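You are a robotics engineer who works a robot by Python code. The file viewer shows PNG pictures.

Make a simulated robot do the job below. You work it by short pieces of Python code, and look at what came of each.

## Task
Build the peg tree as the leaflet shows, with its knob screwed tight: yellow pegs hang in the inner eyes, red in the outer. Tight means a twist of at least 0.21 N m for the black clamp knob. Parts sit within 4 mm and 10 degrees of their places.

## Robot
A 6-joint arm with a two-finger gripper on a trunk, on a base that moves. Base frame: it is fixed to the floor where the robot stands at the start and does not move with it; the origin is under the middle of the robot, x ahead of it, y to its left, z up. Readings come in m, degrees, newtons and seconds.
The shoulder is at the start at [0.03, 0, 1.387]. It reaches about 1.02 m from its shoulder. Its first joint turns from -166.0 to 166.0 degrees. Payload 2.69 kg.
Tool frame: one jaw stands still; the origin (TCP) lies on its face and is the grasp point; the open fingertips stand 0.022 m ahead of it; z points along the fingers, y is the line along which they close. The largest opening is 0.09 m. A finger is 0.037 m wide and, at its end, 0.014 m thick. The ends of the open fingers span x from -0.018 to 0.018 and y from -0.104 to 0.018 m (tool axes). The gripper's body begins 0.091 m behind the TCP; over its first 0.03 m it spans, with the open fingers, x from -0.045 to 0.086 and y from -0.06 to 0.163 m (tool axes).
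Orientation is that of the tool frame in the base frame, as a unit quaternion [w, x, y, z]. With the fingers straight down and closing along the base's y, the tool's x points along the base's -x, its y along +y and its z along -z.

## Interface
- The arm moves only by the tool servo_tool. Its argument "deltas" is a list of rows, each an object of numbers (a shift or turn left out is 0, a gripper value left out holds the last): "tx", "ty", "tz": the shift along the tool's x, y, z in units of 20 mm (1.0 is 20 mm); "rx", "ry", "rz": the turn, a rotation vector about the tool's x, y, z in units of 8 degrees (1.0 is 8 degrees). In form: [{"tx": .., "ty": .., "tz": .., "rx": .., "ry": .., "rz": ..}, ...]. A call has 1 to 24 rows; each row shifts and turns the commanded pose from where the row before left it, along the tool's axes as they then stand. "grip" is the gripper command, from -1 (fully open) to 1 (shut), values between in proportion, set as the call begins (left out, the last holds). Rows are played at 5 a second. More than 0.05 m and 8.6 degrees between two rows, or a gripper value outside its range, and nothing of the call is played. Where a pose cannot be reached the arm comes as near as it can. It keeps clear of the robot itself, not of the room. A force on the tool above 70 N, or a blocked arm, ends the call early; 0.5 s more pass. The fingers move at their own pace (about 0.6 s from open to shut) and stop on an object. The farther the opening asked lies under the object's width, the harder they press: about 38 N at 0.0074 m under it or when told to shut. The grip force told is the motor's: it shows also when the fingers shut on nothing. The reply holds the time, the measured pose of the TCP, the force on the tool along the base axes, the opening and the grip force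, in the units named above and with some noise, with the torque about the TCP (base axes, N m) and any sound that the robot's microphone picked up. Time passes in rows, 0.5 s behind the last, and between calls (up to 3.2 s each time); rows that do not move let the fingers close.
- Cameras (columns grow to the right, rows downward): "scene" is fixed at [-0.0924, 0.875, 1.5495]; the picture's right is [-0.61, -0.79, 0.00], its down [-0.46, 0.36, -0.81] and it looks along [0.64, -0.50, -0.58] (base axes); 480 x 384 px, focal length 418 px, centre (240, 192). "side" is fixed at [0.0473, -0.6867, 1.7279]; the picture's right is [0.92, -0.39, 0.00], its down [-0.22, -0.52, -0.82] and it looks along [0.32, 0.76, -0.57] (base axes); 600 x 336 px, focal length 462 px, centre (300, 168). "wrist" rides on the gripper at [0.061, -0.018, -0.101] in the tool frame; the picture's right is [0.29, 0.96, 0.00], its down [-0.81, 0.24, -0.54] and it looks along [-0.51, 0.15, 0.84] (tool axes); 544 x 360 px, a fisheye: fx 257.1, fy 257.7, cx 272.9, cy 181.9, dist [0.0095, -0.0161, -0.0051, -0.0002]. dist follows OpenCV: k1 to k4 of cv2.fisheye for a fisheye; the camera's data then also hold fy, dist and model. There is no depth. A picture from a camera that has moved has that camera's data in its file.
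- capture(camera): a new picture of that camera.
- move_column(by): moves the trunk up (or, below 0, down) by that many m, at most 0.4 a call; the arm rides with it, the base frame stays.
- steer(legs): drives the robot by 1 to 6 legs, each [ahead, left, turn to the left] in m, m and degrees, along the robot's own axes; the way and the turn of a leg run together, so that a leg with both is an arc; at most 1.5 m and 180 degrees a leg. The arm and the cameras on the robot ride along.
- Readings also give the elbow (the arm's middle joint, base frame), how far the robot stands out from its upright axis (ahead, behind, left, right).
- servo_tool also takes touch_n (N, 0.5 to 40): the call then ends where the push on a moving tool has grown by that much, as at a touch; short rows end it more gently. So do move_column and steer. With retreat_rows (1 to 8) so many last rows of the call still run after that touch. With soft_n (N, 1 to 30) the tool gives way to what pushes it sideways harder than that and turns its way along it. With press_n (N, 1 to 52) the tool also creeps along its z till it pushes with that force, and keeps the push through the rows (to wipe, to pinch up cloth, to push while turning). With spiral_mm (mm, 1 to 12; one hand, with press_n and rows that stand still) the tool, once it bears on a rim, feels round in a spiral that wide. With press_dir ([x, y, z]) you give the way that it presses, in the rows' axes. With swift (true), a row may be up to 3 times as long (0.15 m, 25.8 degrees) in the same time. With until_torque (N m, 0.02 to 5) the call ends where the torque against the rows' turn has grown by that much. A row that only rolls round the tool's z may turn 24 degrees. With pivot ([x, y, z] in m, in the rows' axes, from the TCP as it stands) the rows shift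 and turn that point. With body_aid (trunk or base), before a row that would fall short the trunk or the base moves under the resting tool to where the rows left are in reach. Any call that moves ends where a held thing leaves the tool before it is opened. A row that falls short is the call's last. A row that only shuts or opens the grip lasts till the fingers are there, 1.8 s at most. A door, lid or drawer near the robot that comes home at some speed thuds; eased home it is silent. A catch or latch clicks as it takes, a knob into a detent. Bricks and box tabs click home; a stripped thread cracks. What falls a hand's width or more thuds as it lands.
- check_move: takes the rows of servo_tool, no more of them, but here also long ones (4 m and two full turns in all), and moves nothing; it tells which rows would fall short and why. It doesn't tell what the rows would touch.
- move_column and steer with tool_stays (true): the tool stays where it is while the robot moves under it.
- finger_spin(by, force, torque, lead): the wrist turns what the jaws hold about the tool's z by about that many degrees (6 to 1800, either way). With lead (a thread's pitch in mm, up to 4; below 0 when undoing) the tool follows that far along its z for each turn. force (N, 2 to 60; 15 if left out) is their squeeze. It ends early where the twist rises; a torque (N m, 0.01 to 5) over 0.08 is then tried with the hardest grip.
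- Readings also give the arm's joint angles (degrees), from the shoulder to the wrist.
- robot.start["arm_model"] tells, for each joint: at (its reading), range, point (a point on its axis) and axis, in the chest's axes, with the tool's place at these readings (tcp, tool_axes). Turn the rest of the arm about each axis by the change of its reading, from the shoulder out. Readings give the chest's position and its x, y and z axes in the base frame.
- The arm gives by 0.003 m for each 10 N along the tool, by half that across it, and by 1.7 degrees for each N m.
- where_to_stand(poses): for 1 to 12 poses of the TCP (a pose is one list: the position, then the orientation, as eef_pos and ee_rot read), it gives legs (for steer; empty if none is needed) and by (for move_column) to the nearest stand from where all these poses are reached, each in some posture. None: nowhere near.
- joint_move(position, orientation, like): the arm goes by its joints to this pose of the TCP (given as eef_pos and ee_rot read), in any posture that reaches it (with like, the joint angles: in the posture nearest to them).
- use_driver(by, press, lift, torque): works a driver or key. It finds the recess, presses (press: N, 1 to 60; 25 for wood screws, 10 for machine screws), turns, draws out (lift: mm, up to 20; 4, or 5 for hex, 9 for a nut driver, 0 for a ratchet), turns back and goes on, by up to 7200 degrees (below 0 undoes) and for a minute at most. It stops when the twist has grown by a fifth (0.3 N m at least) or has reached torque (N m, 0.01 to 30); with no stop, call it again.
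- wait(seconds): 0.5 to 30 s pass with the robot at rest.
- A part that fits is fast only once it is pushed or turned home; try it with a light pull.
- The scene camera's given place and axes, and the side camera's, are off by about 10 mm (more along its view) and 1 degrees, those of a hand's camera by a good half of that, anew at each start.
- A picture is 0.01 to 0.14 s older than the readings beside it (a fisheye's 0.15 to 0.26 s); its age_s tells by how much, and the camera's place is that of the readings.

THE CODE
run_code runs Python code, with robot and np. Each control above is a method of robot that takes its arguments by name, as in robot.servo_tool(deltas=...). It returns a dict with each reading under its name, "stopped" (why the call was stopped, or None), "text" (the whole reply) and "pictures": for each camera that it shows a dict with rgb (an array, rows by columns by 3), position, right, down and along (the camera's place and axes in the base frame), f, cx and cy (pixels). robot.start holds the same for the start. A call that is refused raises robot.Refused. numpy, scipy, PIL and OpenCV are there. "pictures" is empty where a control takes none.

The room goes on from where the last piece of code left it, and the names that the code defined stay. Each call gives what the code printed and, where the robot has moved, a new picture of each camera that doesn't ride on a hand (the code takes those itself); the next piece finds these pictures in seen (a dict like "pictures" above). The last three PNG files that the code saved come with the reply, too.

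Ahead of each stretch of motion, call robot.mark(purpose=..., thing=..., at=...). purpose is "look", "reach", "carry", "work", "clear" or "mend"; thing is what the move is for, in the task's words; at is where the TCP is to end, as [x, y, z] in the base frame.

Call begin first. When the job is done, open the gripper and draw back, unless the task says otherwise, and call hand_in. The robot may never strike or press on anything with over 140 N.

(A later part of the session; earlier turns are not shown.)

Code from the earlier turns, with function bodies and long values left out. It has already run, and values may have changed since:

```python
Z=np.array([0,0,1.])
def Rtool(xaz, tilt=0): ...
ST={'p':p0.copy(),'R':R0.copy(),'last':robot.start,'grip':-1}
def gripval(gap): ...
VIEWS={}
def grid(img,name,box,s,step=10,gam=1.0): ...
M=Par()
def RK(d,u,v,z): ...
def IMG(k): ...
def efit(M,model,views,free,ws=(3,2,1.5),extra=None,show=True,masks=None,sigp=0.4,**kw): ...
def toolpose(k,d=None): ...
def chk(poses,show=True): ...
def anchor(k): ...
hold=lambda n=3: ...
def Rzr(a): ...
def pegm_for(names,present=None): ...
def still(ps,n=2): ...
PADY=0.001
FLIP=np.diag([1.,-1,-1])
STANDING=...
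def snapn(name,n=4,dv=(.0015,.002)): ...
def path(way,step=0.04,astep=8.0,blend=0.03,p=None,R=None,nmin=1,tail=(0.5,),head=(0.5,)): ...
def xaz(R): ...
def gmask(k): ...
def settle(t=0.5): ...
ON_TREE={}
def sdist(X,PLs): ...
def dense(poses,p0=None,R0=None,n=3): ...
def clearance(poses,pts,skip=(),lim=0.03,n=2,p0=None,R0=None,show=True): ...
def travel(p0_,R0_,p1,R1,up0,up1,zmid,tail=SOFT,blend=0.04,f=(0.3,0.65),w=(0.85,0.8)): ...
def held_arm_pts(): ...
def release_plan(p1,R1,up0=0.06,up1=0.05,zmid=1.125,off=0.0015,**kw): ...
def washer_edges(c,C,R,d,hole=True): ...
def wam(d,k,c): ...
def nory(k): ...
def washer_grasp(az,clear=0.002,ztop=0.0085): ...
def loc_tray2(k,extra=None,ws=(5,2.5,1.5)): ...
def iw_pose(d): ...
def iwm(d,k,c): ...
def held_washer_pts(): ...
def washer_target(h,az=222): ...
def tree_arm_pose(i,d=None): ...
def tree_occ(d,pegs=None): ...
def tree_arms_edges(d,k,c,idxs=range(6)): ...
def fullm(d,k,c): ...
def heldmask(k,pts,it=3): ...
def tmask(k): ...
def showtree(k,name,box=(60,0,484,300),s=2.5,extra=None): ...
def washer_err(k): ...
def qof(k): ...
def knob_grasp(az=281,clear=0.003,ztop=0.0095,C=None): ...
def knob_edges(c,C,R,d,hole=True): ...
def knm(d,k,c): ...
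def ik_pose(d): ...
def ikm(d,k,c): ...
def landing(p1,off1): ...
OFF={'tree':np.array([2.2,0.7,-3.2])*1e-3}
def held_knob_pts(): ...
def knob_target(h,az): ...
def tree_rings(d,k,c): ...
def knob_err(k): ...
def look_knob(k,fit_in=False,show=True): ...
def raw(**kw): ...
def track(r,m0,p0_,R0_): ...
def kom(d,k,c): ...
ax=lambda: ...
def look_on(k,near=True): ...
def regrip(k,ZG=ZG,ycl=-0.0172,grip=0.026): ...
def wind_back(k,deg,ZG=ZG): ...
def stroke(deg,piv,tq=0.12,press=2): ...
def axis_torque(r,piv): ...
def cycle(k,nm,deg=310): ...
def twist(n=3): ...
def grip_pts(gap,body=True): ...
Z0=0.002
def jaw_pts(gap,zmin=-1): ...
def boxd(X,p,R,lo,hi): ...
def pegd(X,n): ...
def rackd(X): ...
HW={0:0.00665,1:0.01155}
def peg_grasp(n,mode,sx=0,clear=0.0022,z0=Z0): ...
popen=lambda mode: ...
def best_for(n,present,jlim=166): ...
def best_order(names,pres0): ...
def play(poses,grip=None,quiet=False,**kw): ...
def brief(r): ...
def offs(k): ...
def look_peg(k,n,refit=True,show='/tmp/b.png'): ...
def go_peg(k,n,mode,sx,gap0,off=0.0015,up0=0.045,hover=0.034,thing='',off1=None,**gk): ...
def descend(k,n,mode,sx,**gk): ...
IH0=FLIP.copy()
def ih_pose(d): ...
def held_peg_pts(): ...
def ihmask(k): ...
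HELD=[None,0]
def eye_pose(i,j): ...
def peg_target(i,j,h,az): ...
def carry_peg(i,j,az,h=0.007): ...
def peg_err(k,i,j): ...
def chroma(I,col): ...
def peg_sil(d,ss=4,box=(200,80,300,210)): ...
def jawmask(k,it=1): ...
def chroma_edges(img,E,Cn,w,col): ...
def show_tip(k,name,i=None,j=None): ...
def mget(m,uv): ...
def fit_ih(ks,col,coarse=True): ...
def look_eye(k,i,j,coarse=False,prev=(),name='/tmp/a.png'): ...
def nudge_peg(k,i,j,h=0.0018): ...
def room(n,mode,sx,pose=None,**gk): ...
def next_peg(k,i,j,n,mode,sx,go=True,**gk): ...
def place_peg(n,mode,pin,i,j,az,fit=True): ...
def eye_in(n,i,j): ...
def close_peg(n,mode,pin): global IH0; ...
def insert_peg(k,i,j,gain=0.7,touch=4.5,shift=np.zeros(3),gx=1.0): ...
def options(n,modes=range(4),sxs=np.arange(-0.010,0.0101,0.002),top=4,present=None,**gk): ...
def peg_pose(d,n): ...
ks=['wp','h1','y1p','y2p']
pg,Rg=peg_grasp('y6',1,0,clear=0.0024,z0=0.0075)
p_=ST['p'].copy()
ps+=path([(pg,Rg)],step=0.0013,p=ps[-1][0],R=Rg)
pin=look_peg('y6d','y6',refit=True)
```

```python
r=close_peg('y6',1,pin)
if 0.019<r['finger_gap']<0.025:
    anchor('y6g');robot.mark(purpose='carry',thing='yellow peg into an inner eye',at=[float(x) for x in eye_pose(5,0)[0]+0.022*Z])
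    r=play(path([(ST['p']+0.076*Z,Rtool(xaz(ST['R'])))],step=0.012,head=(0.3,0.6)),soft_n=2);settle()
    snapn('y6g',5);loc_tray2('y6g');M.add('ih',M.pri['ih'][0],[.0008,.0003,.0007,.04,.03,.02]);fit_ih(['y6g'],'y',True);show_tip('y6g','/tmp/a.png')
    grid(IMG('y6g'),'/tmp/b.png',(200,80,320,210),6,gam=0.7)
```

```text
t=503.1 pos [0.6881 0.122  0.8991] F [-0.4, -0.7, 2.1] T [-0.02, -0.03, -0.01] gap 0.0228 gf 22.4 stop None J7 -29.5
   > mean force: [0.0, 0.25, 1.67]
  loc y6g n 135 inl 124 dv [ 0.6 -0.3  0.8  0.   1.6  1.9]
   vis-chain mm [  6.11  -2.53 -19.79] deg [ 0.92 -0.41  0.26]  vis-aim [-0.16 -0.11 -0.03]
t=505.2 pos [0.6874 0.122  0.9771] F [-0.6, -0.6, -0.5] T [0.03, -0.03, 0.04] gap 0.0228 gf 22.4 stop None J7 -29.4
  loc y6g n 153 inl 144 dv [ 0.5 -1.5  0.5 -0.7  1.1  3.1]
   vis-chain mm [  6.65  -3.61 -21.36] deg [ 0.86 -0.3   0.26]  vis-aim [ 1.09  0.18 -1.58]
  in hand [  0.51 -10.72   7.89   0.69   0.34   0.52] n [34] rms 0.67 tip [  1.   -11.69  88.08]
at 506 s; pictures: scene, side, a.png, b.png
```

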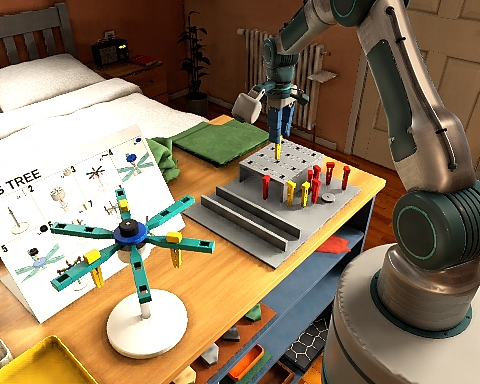

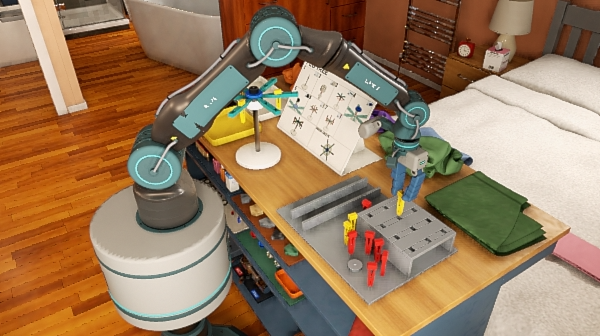

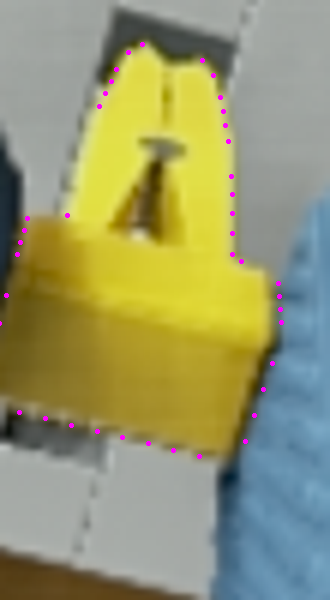

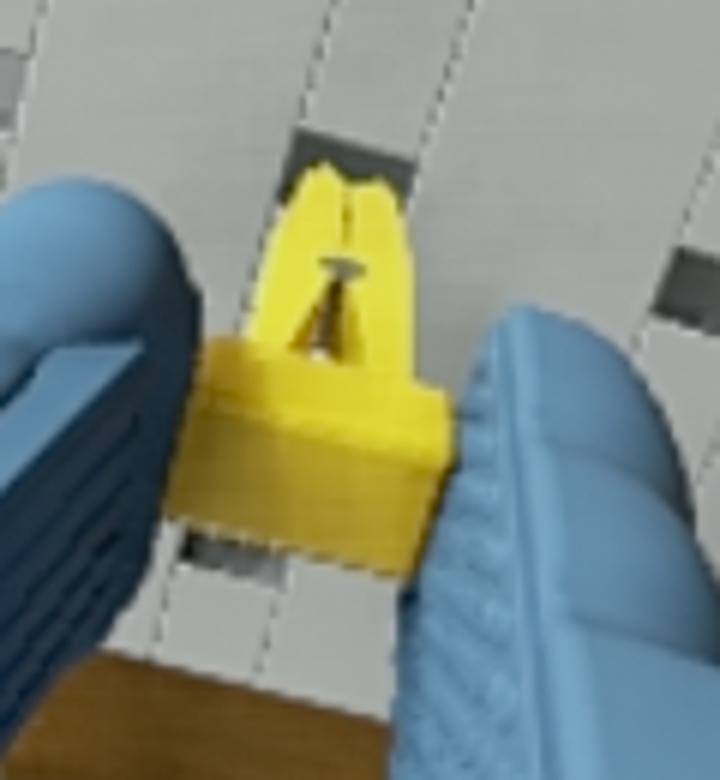

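```python
def carry_peg(i,j,az,h=0.007,lift=0.07,up0=0.045):
    n=HELD[0];anchor(n+'g');p1,R1=peg_target(i,j,h,az);ff=landing(p1,OFF['tree']);p0_,R0_=ST['p'].copy(),ST['R'].copy()
    up=path([(p0_+lift*Z,R0_)],step=0.03,head=(0.2,0.6),tail=(1,)) if lift else []
    ps=up+still(travel(up[-1][0] if lift else p0_,R0_,p1-ff,R1,up0,0.035,1.195,f=(0.36,0.68),w=(0.9,0.8)),1)
    res=clearance(ps,np.vstack([grip_pts(0.013+0.01*(HELD[1]%2)),held_peg_pts()]),lim=0.02);print('  rows',len(ps),'ff',np.round(ff*1000,1))
    if not chk(ps,False) or not all(v[0]>0.012 or (v[1]<6 and v[0]>0.001) or (v[1]>len(ps)-6 and k=='tarm%d'%i) for k,v in res.items()): return None
    robot.mark(purpose='carry',thing={'y':'yellow peg into an inner eye','r':'red peg into an outer eye'}[n[0]],at=[float(x) for x in peg_target(i,j,-0.06,az)[0]])
    r=play(ps);settle();return r
r=carry_peg(5,0,132,lift=0,up0=0.03,h=0.008)
if r: ok=eye_in('y6',5,0);print(ok)
```

```text
clear: tarm5 11.9@20, rack 18.7@0
  rows 22 ff [-0.2  4.4 -3.9]
t=511.3 pos [0.532  0.7369 1.1516] F [0.5, -0.7, -0.3] T [-0.02, 0.01, -0.02] gap 0.0228 gf 22.2 stop None J7 93.8
  in hand [  0.4  -10.68   8.37   0.48  -0.24   0.26] n [34] rms 0.57 tip [  0.07 -11.35  88.55]
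  n 240 yaw 101.29 vis-read [-2.4  2.8  0.4] vis-aim [-1.4  3.4 -1.5]
  tip - eye (along, across, up) mm [-2.08 -1.86 10.23] deg [-0.85  0.26 -0.09]
  tip - eye (along, across, up) mm [-2.08 -1.86 10.23] deg [-0.85  0.26 -0.09]
  n 225 yaw 101.32 vis-read [-2.3  2.7  1.7] vis-aim [ 1.   0.2 -2. ]
  in hand [  0.37 -10.65   8.41   0.48  -0.15  -0.13] n [36, 36] rms 0.75 tip [  0.15 -11.32  88.6 ]
  tip - eye (along, across, up) mm [ 1.1  -1.1  -0.29] deg [-0.21 -0.04  0.35]
  tip - eye (along, across, up) mm [ 1.1  -1.1  -0.29] deg [-0.21 -0.04  0.35]
t=517.7 pos [0.5334 0.7399 1.0769] F [0.3, -0.3, 0.1] T [-0.04, 0.0, -0.02] gap 0.0228 gf 22.4 stop None J7 93.6
  n 144 yaw 101.06 vis-read [-2.1  1.5  0.2] vis-aim [-1.2 -1.2  1.1]
  in hand [  0.35 -10.91   8.35   0.29  -0.25  -0.1 ] n [34] rms 0.67 tip [  0.   -11.33  88.54]
  tip - eye (along, across, up) mm [  0.43  -0.65 -64.12] deg [-0.23 -0.41 -0.03]
  aim -65.1
True
at 518 s; pictures: scene, side, c.png, a.png
```

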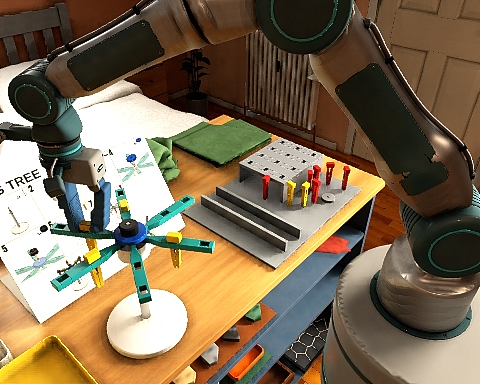

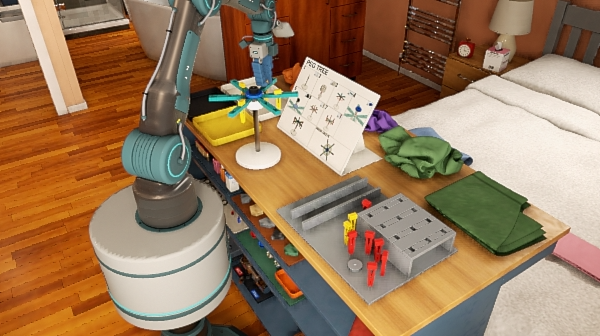

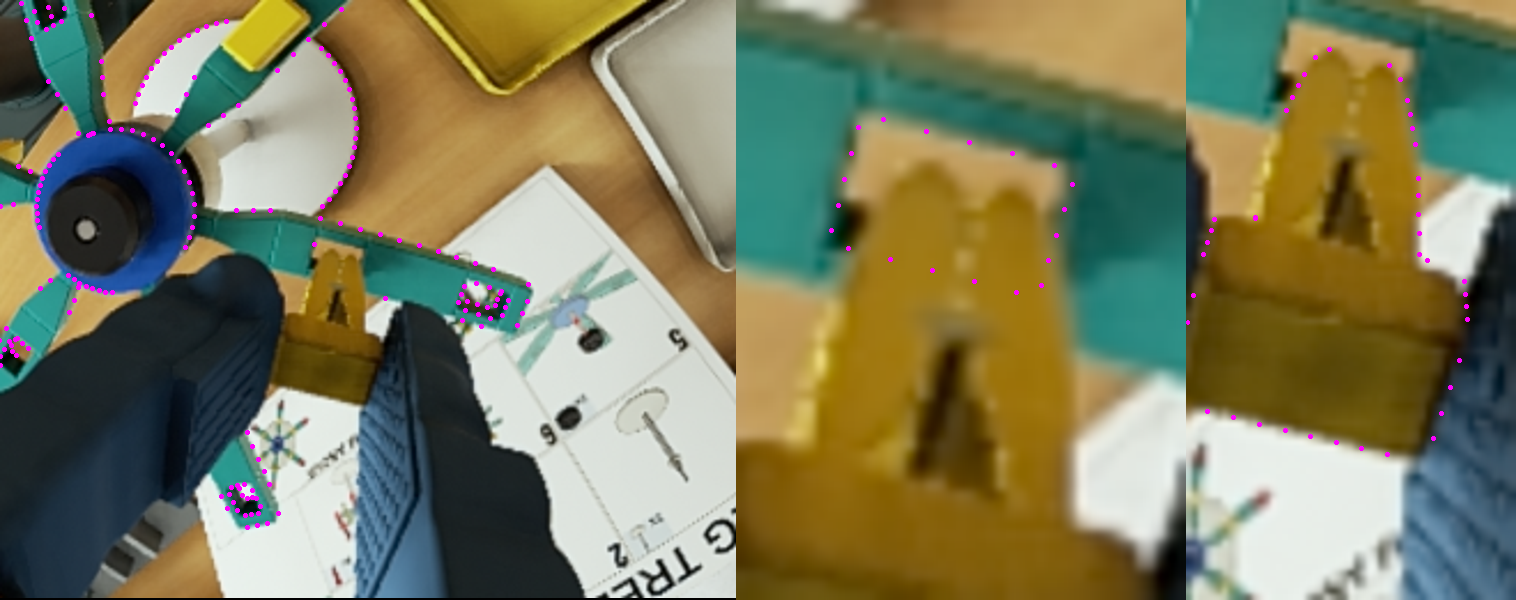

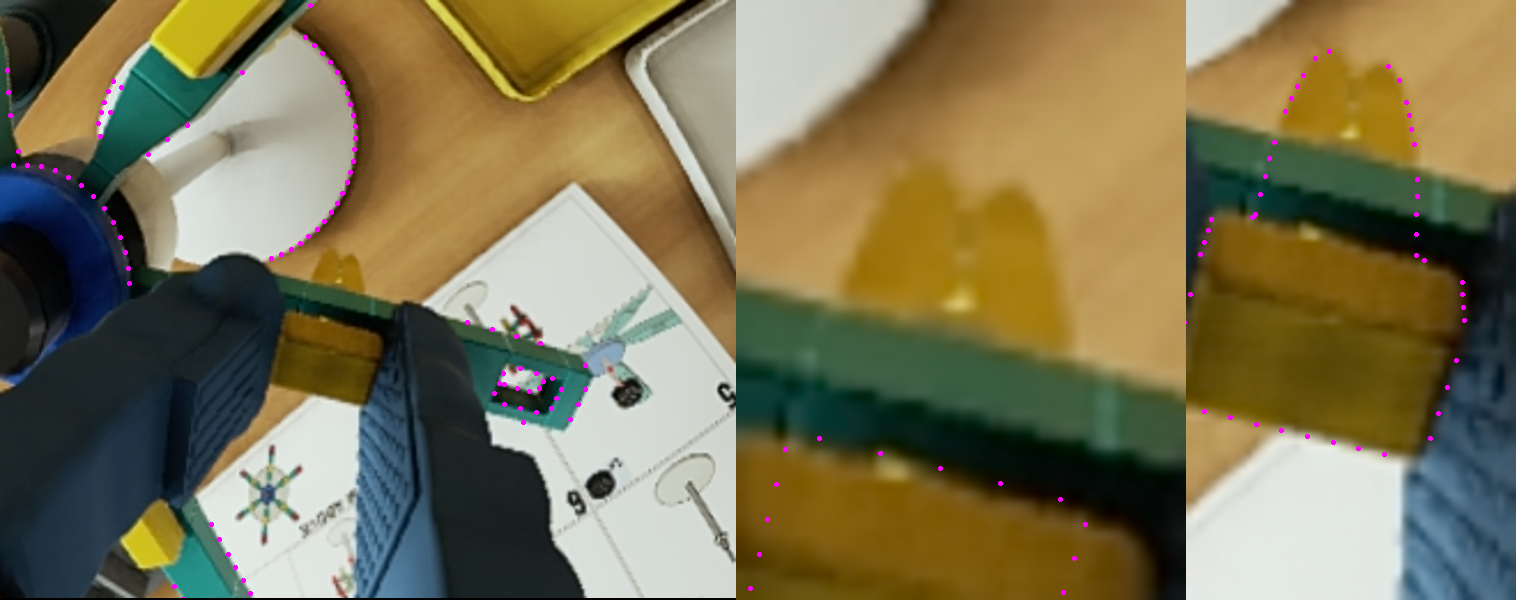

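```python
def nudge_peg(k,i,j,h=0.003):
    e,a=peg_err(k,i,j);anchor(k);p1,R1=peg_target(i,j,h,xaz(ST['R']));q,Re=eye_pose(i,j)
    if np.abs(a).max()<0.7: R1=ST['R'].copy();p1=ST['p']-Re@[e[0],e[1],e[2]-h]
    p1=p1+0.2*Re@[e[0],e[1],0]
    return play(still(path([(p1,R1)],step=0.002,astep=0.8,nmin=2),3),quiet=True)
def peg_grasp(n,mode,sx=0,clear=0.0028,z0=Z0):
    """mode 0,2: across the thickness; 1,3: across the head's length"""
    p,R=peg_pose(M.v,n);Rt=Rtool(xaz(R)+90*mode);return p-Rt@[sx,PADY-clear-HW[mode%2],z0],Rt
for sx in (-0.001,0,0.001): room('y5',0,sx,z0=0.003)
pin=next_peg('y6v',5,0,'y5',0,0,go=False,z0=0.003)
```

```text
room y5 0 -1 [('rack', 3.6), ('y4', 6.0), ('r5', 33.3)]
   room y5 0 0 [('rack', 3.8), ('y4', 5.0), ('r5', 33.1)]
   room y5 0 1 [('y4', 4.0), ('rack', 4.2), ('r5', 32.9)]
  clear: 
t=525.5 pos [0.575  0.1499 0.9249] F [0.1, 0.1, -0.2] T [0.02, 0.01, 0.01] gap 0.0175 gf 0.1 stop None J7 162.1
  loc y5p n 219 inl 189 dv [ 0.8 -0.2  1.2  0.4  1.9  2.5]
   vis-chain mm [  6.8   -5.33 -20.71] deg [ 0.65 -0.2   0.34]  vis-aim [ 6.32 -0.66 -5.35]
   y5 moved [-0.11  0.26  2.1 ] n 19
   head top in tool [ -2.6 -12.4  36.5] yaw 1.5
/tmp/b.png box (110, 20, 430, 300) s 3
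   room y5 0 0 [('rack', 4.3), ('y4', 5.6), ('r5', 32.8)]
at 526 s; pictures: scene, side, b.png
```

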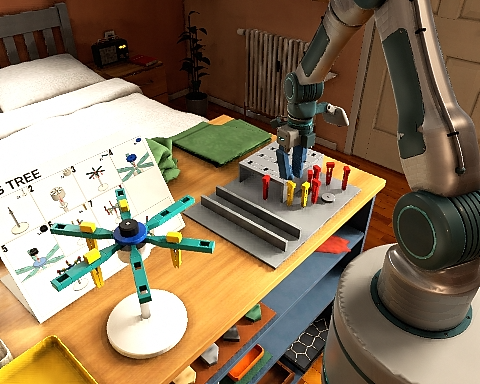

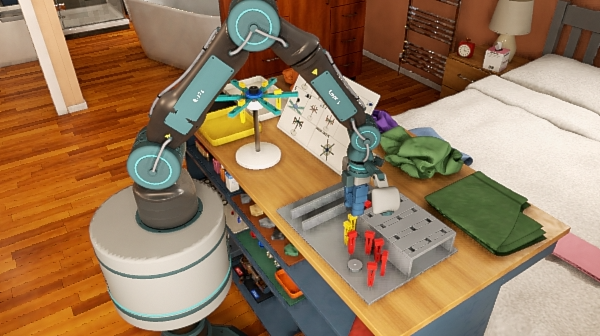

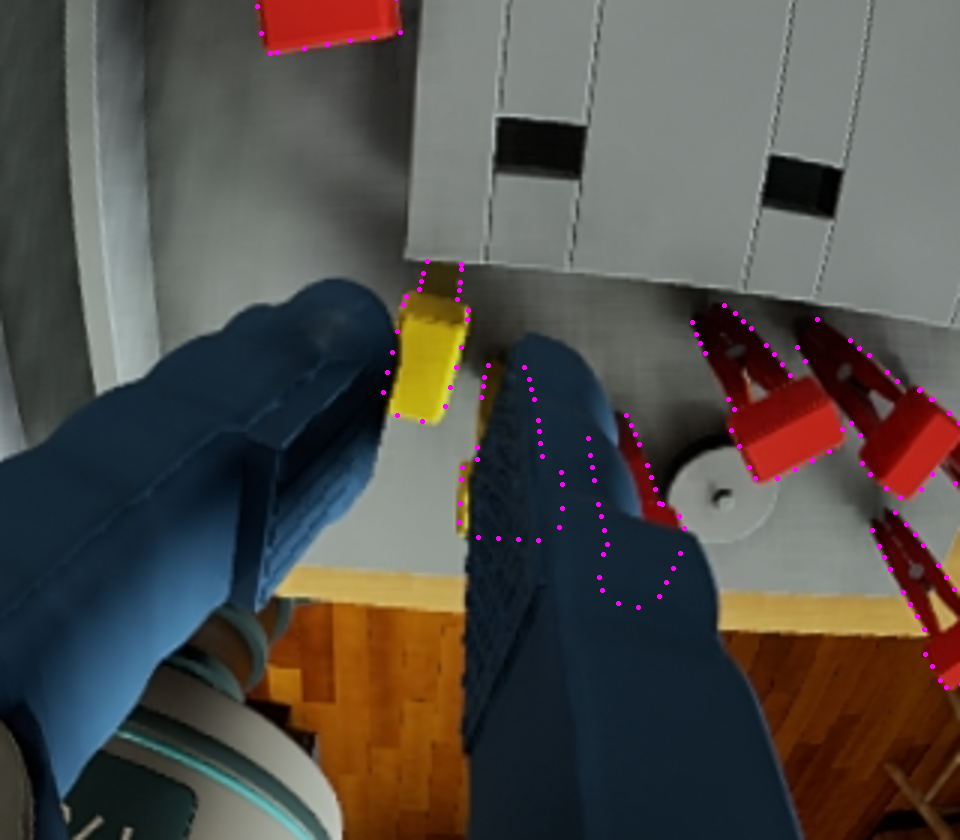

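```python
def approach(k,n,mode,sx,h=0.0245,**gk):
    anchor(k);pg,Rg=peg_grasp(n,mode,sx,**gk);p_=ST['p'].copy();p1=pg+h*Z;p1[:2]+=0.1*(p_-p1)[:2]
    r=play(still(path([(p1,Rg)],step=0.004,astep=2,nmin=2),3),quiet=True);return look_peg(n+'q',n,refit=False)
def descend(k,n,mode,sx,**gk):
    anchor(k);pg,Rg=peg_grasp(n,mode,sx,**gk);p_=ST['p'].copy()
    z1=max(p_[2]-0.008,pg[2]+0.023);ps=path([(np.r_[pg[:2],min(z1,p_[2]-0.001)],Rg)],step=0.004,astep=2,nmin=2 if p_[2]-z1>0.004 else 1);ps+=path([(pg,Rg)],step=0.0045,p=ps[-1][0],R=Rg)
    r=play(ps,touch_n=2.5);settle();pin=look_peg(n+'d',n,refit=False);return r,pin
gk=dict(z0=0.003,clear=0.0023)
pin=approach('y5p','y5',0,0,**gk)
if abs(pin[0])<0.002 and abs(pin[1]+0.008)<0.002: r,pin=descend('y5q','y5',0,0,**gk)
```

```text
loc y5q n 206 inl 182 dv [ 1.4  0.8 -0.2 -0.2  1.1  3.2]
   vis-chain mm [  6.79  -2.91 -21.66] deg [ 1.06 -0.14  0.34]  vis-aim [-0.01  2.33 -1.  ]
   head top in tool [-0.2 -5.9 26.5] yaw -0.0
/tmp/b.png box (110, 20, 430, 300) s 3
at 528 s; pictures: scene, side, b.png
```

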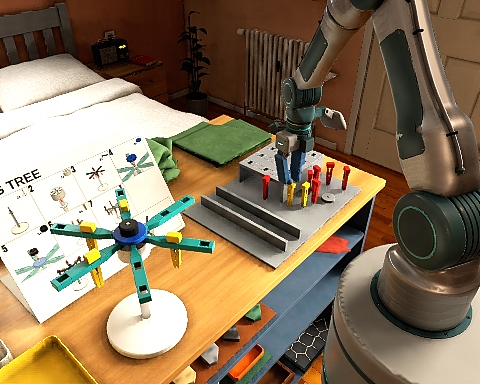

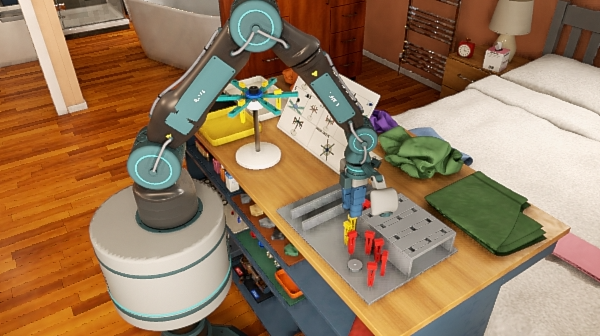

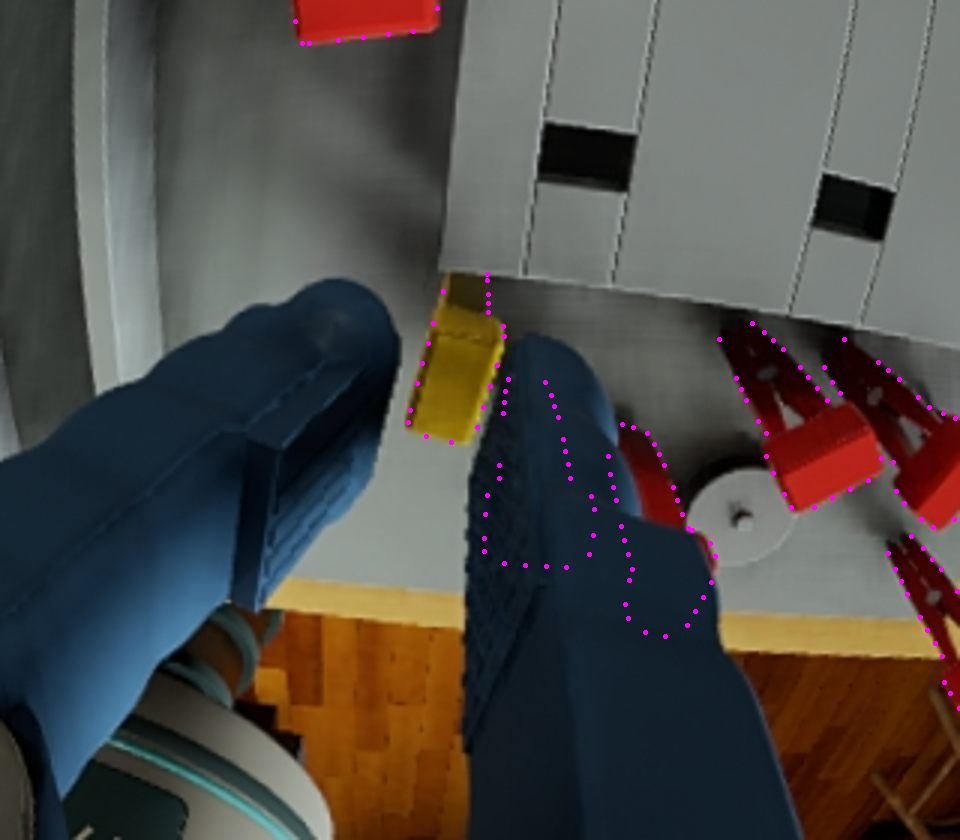

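```python
anchor('y5q');pg,Rg=peg_grasp('y5',0,0,**gk);p_=ST['p'].copy();p1=np.r_[(p_+0.85*(pg-p_))[:2],p_[2]-0.002]
r=play(still(path([(p1,ST['R'].copy())],step=0.001,nmin=2),3),quiet=True);pin=look_peg('y5q','y5',refit=False)
if abs(pin[0])<0.002 and abs(pin[1]+0.008)<0.0012: r,pin=descend('y5q','y5',0,0,**gk)
```

```text
loc y5q n 209 inl 183 dv [ 1.3  0.5  0.6 -0.6 -0.3  3.3]
   vis-chain mm [  5.59  -3.29 -21.29] deg [ 1.12 -0.15  0.31]  vis-aim [-1.21 -0.42  0.4 ]
   head top in tool [ 1.2 -7.9 25. ] yaw 0.0
/tmp/b.png box (110, 20, 430, 300) s 3
t=530.9 pos [0.5735 0.156  0.8915] F [-0.9, 0.5, 0.4] T [0.04, -0.01, -0.04] gap 0.0175 gf 0.0 stop None J7 162.5
  loc y5d n 189 inl 160 dv [ 0.9 -0.5 -0.1  2.   1.2  3.2]
   vis-chain mm [  5.84  -2.45 -21.04] deg [ 0.98 -0.1   0.27]  vis-aim [0.19 0.41 0.24]
   head top in tool [-0.2 -7.6  3.2] yaw 0.0
/tmp/b.png box (110, 20, 430, 300) s 3
at 531 s; pictures: scene, side, b.png
```

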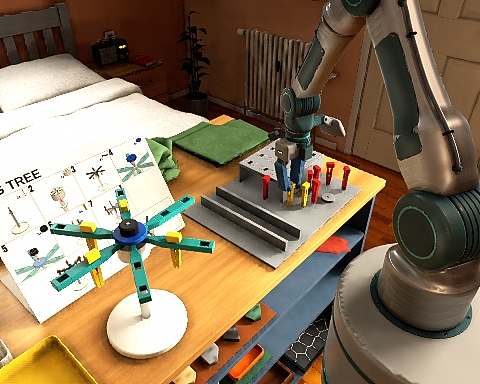

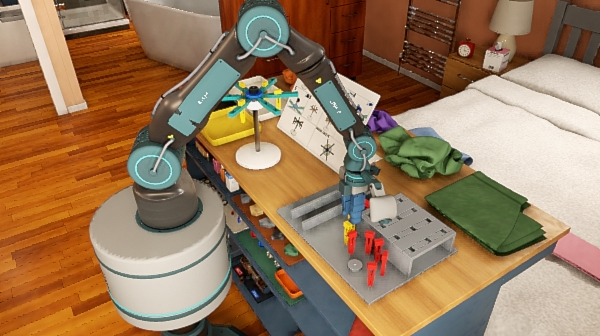

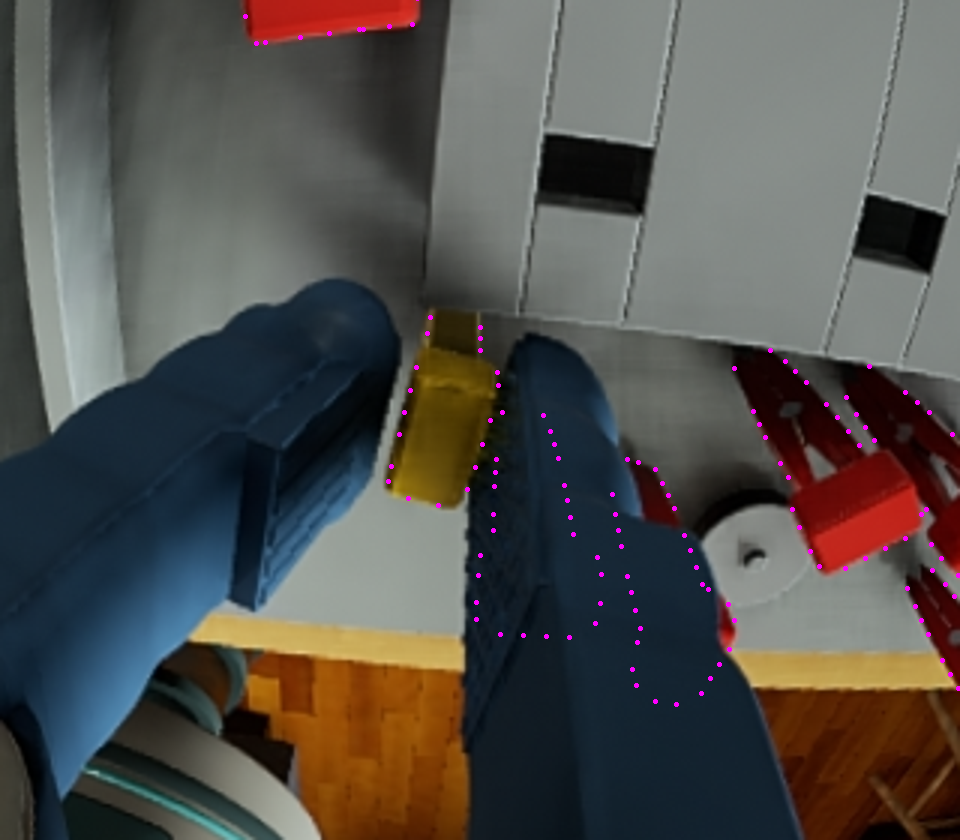

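```python
ok=place_peg('y5',0,pin,3,0,102,fit=False);print(ok)
```

```text
t=532.8 pos [0.5732 0.1563 0.8913] F [0.3, 0.1, 0.5] T [0.01, 0.01, 0.02] gap 0.0129 gf 22.4 stop None J7 162.8
   > mean force: [0.16, -0.1, 0.02]
  loc y5g n 178 inl 157 dv [ 1.  -0.4  0.7  0.8  0.5  2.4]
   vis-chain mm [  5.65  -2.09 -21.4 ] deg [ 0.71 -0.39  0.26]  vis-aim [-0.19  0.36 -0.35]
  clear: rack 3.0@0, y4 5.9@0, tarm3 5.9@21
  rows 23 ff [0.  1.  1.1]
t=538.1 pos [0.4871 0.6024 1.1415] F [-0.4, 0.2, -1.2] T [0.03, 0.01, 0.01] gap 0.0129 gf 22.9 stop None J7 117.1
  in hand [-0.55 -5.93  3.06  2.16 -1.56  0.04] n [25] rms 0.53 tip [-2.73 -8.95 83.16]
  n 198 yaw 101.42 vis-read [-1.5  1.9  1.6] vis-aim [0.4 1.7 0.1]
  tip - eye (along, across, up) mm [ 2.62 -1.08  6.48] deg [-0.61 -1.82 -0.7 ]
  tip - eye (along, across, up) mm [ 2.62 -1.08  6.48] deg [-0.61 -1.82 -0.7 ]
  n 195 yaw 101.43 vis-read [-3.1  2.4  0.9] vis-aim [-0.6 -0.9 -0.7]
  in hand [-0.56 -5.91  3.09  2.13 -1.51 -0.15] n [25, 27] rms 0.59 tip [-2.68 -8.88 83.19]
  tip - eye (along, across, up) mm [ 1.82 -1.04  2.07] deg [-0.15  0.02 -0.02]
  tip - eye (along, across, up) mm [ 1.82 -1.04  2.07] deg [-0.15  0.02 -0.02]
t=544.0 pos [0.4885 0.6033 1.0772] F [1.0, 1.6, -0.5] T [0.01, 0.02, -0.02] gap 0.0129 gf 22.2 stop None J7 115.2
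  n 185 yaw 101.47 vis-read [-2.8  1.1  0.1] vis-aim [-0.3 -0.3 -1.1]
  in hand [-0.53 -5.89  2.97  2.57 -1.11 -0.08] n [19] rms 0.64 tip [-2.09 -9.48 83.06]
  tip - eye (along, across, up) mm [ -0.72  -1.11 -59.07] deg [-0.78  0.52  0.5 ]
  aim -59.8
True
at 545 s; pictures: scene, side, c.png, a.png
```

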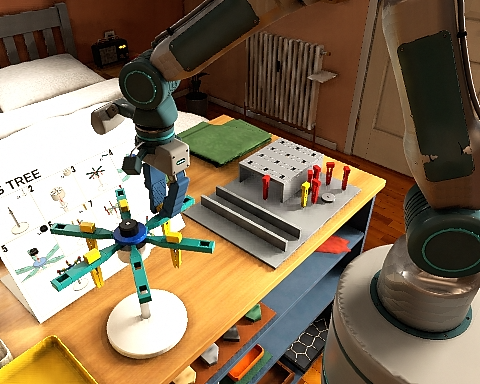

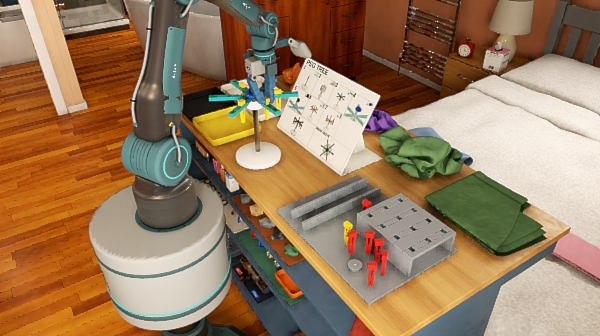

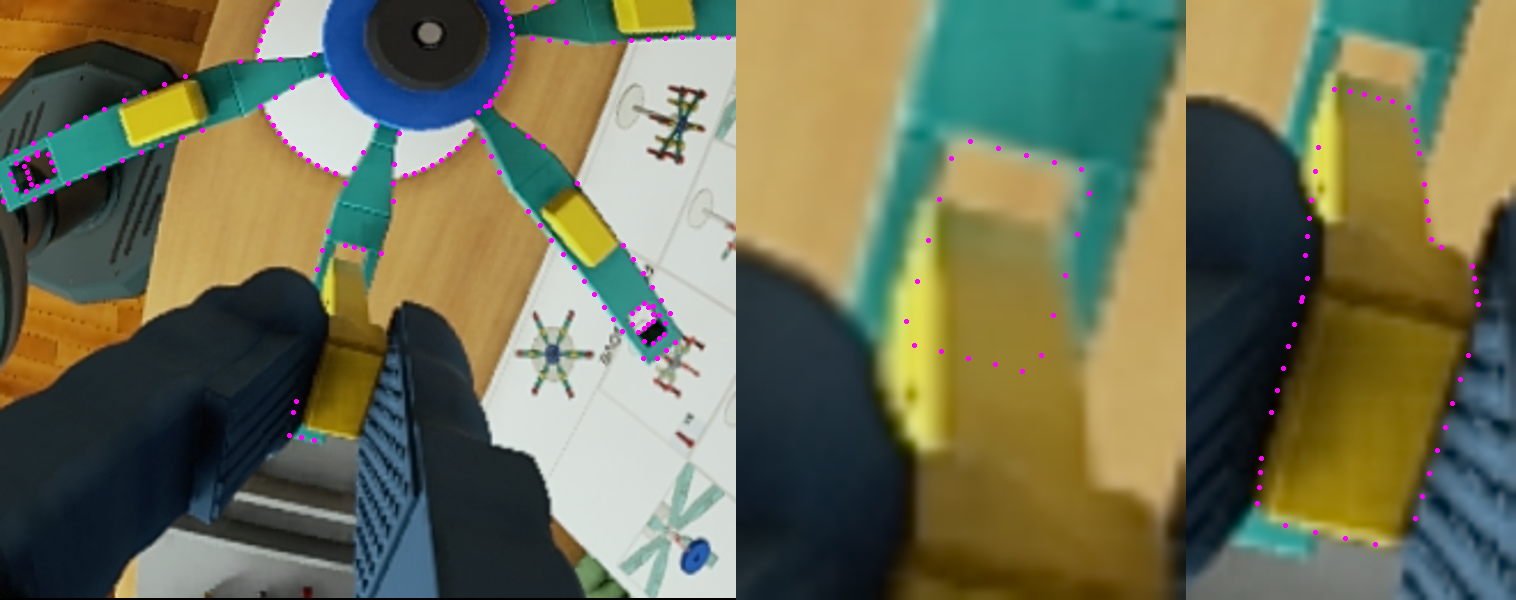

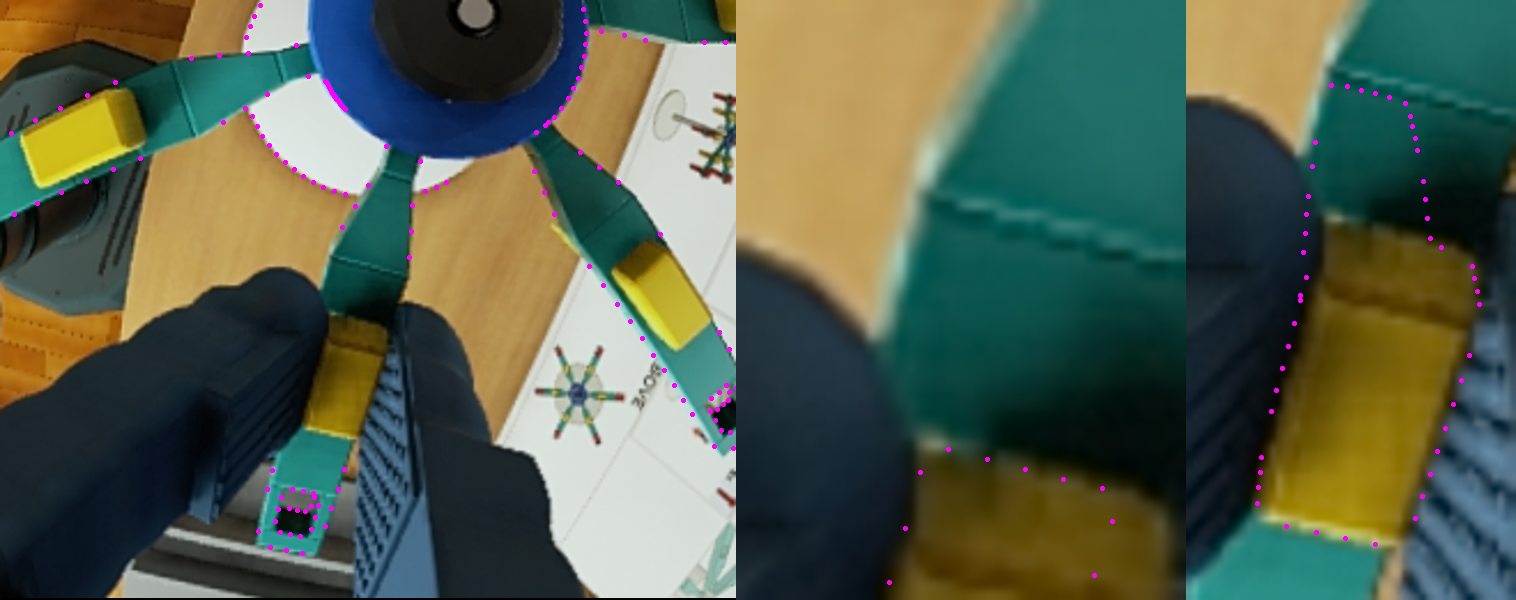

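```python
def close_peg(n,mode,pin):
    global IH0
    anchor(n+'d');r=play(hold(3),grip=gripval(2*HW[mode%2]-0.0055))
    if n in STANDING: STANDING.remove(n)
    IH0=FLIP.copy() if mode%2==0 else FLIP@Rzr(np.pi/2);zt_=-toolpose(n+'d')[1][2]
    M.add('ih',[pin[0],PADY-HW[mode%2]-0.0003,pin[2],0.038,zt_[0],0],[.0006,.00015,.0006,.025,.007,.008]);HELD[:]=[n,mode]
    snapn(n+'g',5);loc_tray2(n+'g');return r
def come_down(n,mode,sx,pin,**gk):
    k=n+'p';y0=PADY-gk.get('clear',0.0028)-HW[mode%2];rm=room(n,mode,sx,**gk)
    if rm<0.003: return None
    for it in range(3):
        ey,ex=pin[1]-y0,pin[0]-sx
        if abs(ey)<0.0014 and abs(ex)<(0.0015 if rm<0.006 else 0.004): break
        anchor(k);pg,Rg=peg_grasp(n,mode,sx,**gk);p_=ST['p'].copy();z=max(pg[2]+0.0245-0.001*it,p_[2]-0.012) if it==0 else p_[2]-0.0008
        p1=np.r_[(p_+0.85*(pg-p_))[:2],z];nrow=max(2,int(np.ceil(np.linalg.norm((p1-p_)[:2])/0.0012)))
        play(still(path([(p1,Rg)],step=np.linalg.norm(p1-p_)/nrow,astep=2,nmin=2),3),quiet=True);k=n+'q';pin=look_peg(k,n,refit=False)
    else: print('not settled');return None
    r,pin=descend(k,n,mode,sx,**gk);return None if r['stopped'] else pin
def next_peg(k,i,j,n,mode,sx,go=True,**gk):
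    ON_TREE[i,j]=HELD[0];prev=HELD[0];g0=popen(HELD[1])+0.002
    pin=go_peg(k,n,mode,sx,g0,thing={'y':'yellow peg','r':'red peg'}[prev[0]]+' in its eye',off1=OFF['tray'],**gk)
    if pin is None: print('held back');return None
    return come_down(n,mode,sx,pin,**gk) if go else pin
pin=next_peg('y5v',3,0,'y4',0,-0.007)
```

```text
clear: y4 13.7@13
t=550.8 pos [0.5487 0.1469 0.9218] F [-0.3, 0.1, -0.6] T [0.0, -0.04, 0.02] gap 0.0201 gf 0.0 stop None J7 57.3
  loc y4p n 238 inl 218 dv [ 0.4  0.4 -1.2 -3.7  2.4  0.4]
   vis-chain mm [  5.72  -4.08 -22.86] deg [ 0.25 -0.3  -0.07]  vis-aim [ 4.41 -0.2  -1.89]
   y4 moved [-0.39  0.18 -0.42] n 23
   head top in tool [-8.2 -8.3 33.8] yaw -0.3
/tmp/b.png box (110, 20, 430, 300) s 3
   room y4 0 -7 [('r5', 9.4), ('rack', 30.6), ('r4', 38.6)]
t=553.8 pos [0.5507 0.1426 0.8916] F [0.0, -0.1, -0.1] T [-0.02, -0.02, 0.0] gap 0.0201 gf 0.1 stop None J7 57.7
  loc y4d n 232 inl 213 dv [ 0.5  0.5 -0.5 -1.7  1.6  1.7]
   vis-chain mm [  5.47  -6.01 -22.5 ] deg [ 0.18 -0.2   0.31]  vis-aim [-0.42 -2.06  0.37]
   head top in tool [-5.  -7.6  2.4] yaw -0.4
/tmp/b.png box (110, 20, 430, 300) s 3
at 554 s; pictures: scene, side, b.png
```

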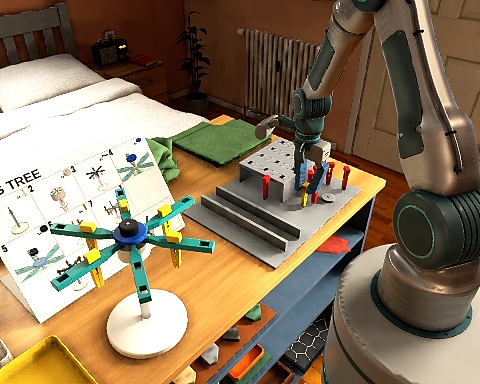

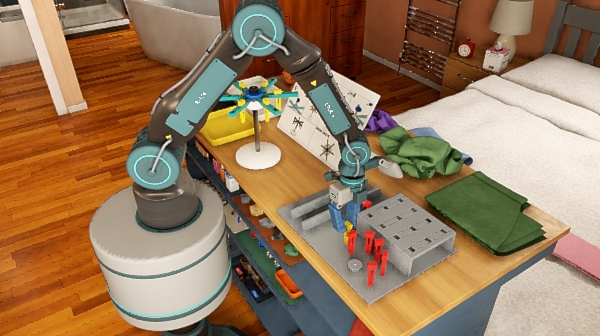

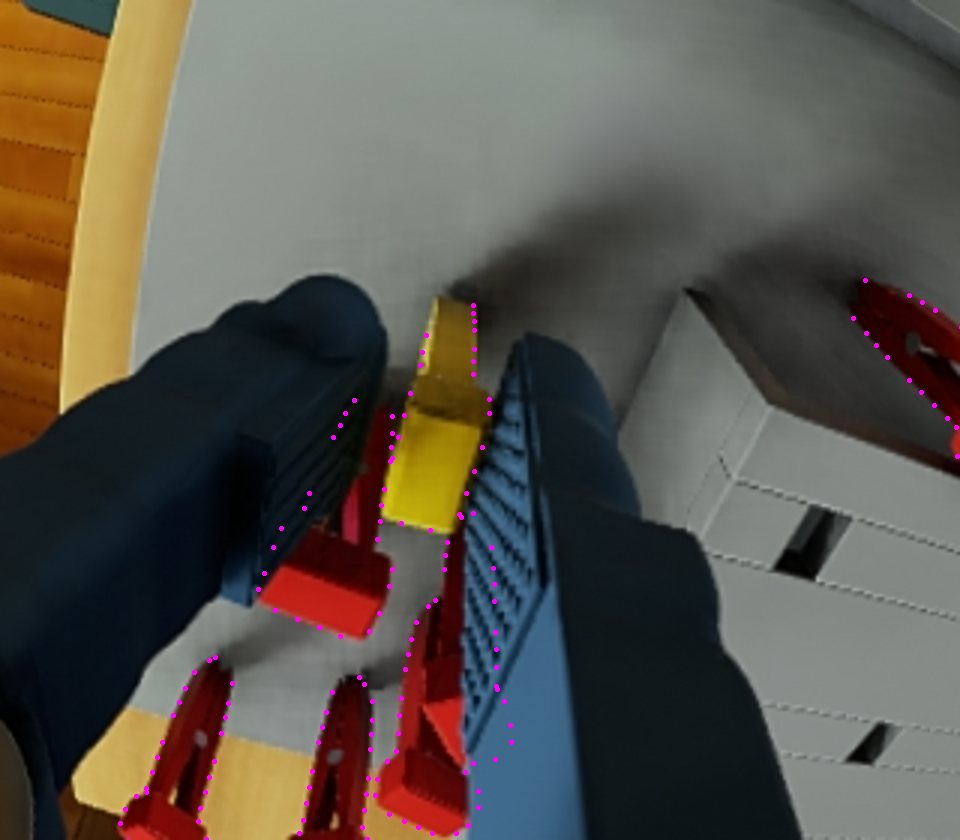

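```python
def nudge_peg(k,i,j,h=0.003):
    e,a=peg_err(k,i,j);anchor(k);p1,R1=peg_target(i,j,h,xaz(ST['R']));q,Re=eye_pose(i,j)
    if np.abs(a).max()<0.7: R1=ST['R'].copy();p1=ST['p']-Re@[e[0],e[1],e[2]-h]
    p1=p1+0.15*Re@[e[0],e[1],0];d_=p1-ST['p'];nrow=max(2,int(np.ceil(np.linalg.norm(d_[:2])/0.001)),int(np.ceil(abs(d_[2])/0.0025)))
    return play(still(path([(p1,R1)],step=np.linalg.norm(d_)/nrow,astep=0.8,nmin=2),3),quiet=True)
ok=place_peg('y4',0,pin,1,0,162);print(ok)
```

```text
t=555.6 pos [0.5504 0.1429 0.8918] F [0.2, -0.5, 0.5] T [0.03, 0.06, 0.01] gap 0.0128 gf 21.9 stop None J7 57.6
   > mean force: [-0.15, -0.02, 0.36]
  loc y4g n 209 inl 199 dv [ 0.2  0.2 -0.1 -1.5  1.6  1.4]
   vis-chain mm [  5.52  -5.14 -22.32] deg [ 0.27 -0.04  0.29]  vis-aim [0.05 0.87 0.17]
  in hand [-5.19 -5.92  2.33  1.86 -0.18  0.04] n [29] rms 0.67 tip [-5.44 -8.53 82.48]
  clear: tarm1 5.4@23, r5 9.0@0
  rows 25 ff [-1.   2.4  1.6]
t=562.1 pos [0.3881 0.7106 1.1423] F [1.0, 0.8, -0.1] T [0.04, 0.03, -0.05] gap 0.0128 gf 22.5 stop None J7 71.9
  in hand [-5.19 -5.92  2.32  1.98  0.02 -0.13] n [25] rms 0.62 tip [-5.17 -8.69 82.46]
  n 185 yaw 101.19 vis-read [-3.6  1.4  0.4] vis-aim [-1.6  1.5  1.1]
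  tip - eye (along, across, up) mm [-0.75  1.52  6.57] deg [0.1  0.43 0.1 ]
  tip - eye (along, across, up) mm [-0.75  1.52  6.57] deg [0.1  0.43 0.1 ]
  n 178 yaw 101.16 vis-read [-3.1  1.3  0.3] vis-aim [-0.8 -0.4  1.1]
  in hand [-5.18 -5.84  2.31  2.01 -0.02 -0.38] n [26, 25] rms 0.70 tip [-5.22 -8.65 82.45]
  tip - eye (along, across, up) mm [0.32 0.99 4.01] deg [0.19 0.52 0.27]
  tip - eye (along, across, up) mm [0.32 0.99 4.01] deg [0.19 0.52 0.27]
t=568.1 pos [0.3862 0.7106 1.0753] F [0.0, 0.0, -0.7] T [0.02, 0.0, 0.0] gap 0.0128 gf 22.8 stop None J7 71.9
  n 155 yaw 101.24 vis-read [-3.   1.6  1.4] vis-aim [-0.2 -1.4 -0.1]
  in hand [-5.19 -5.97  2.35  2.16  0.04 -0.11] n [11] rms 0.60 tip [-5.13 -9.   82.48]
  tip - eye (along, across, up) mm [ -0.1    1.37 -59.25] deg [ 0.43  0.42 -0.52]
  aim -59.0
True
at 569 s; pictures: scene, side, c.png, a.png
```

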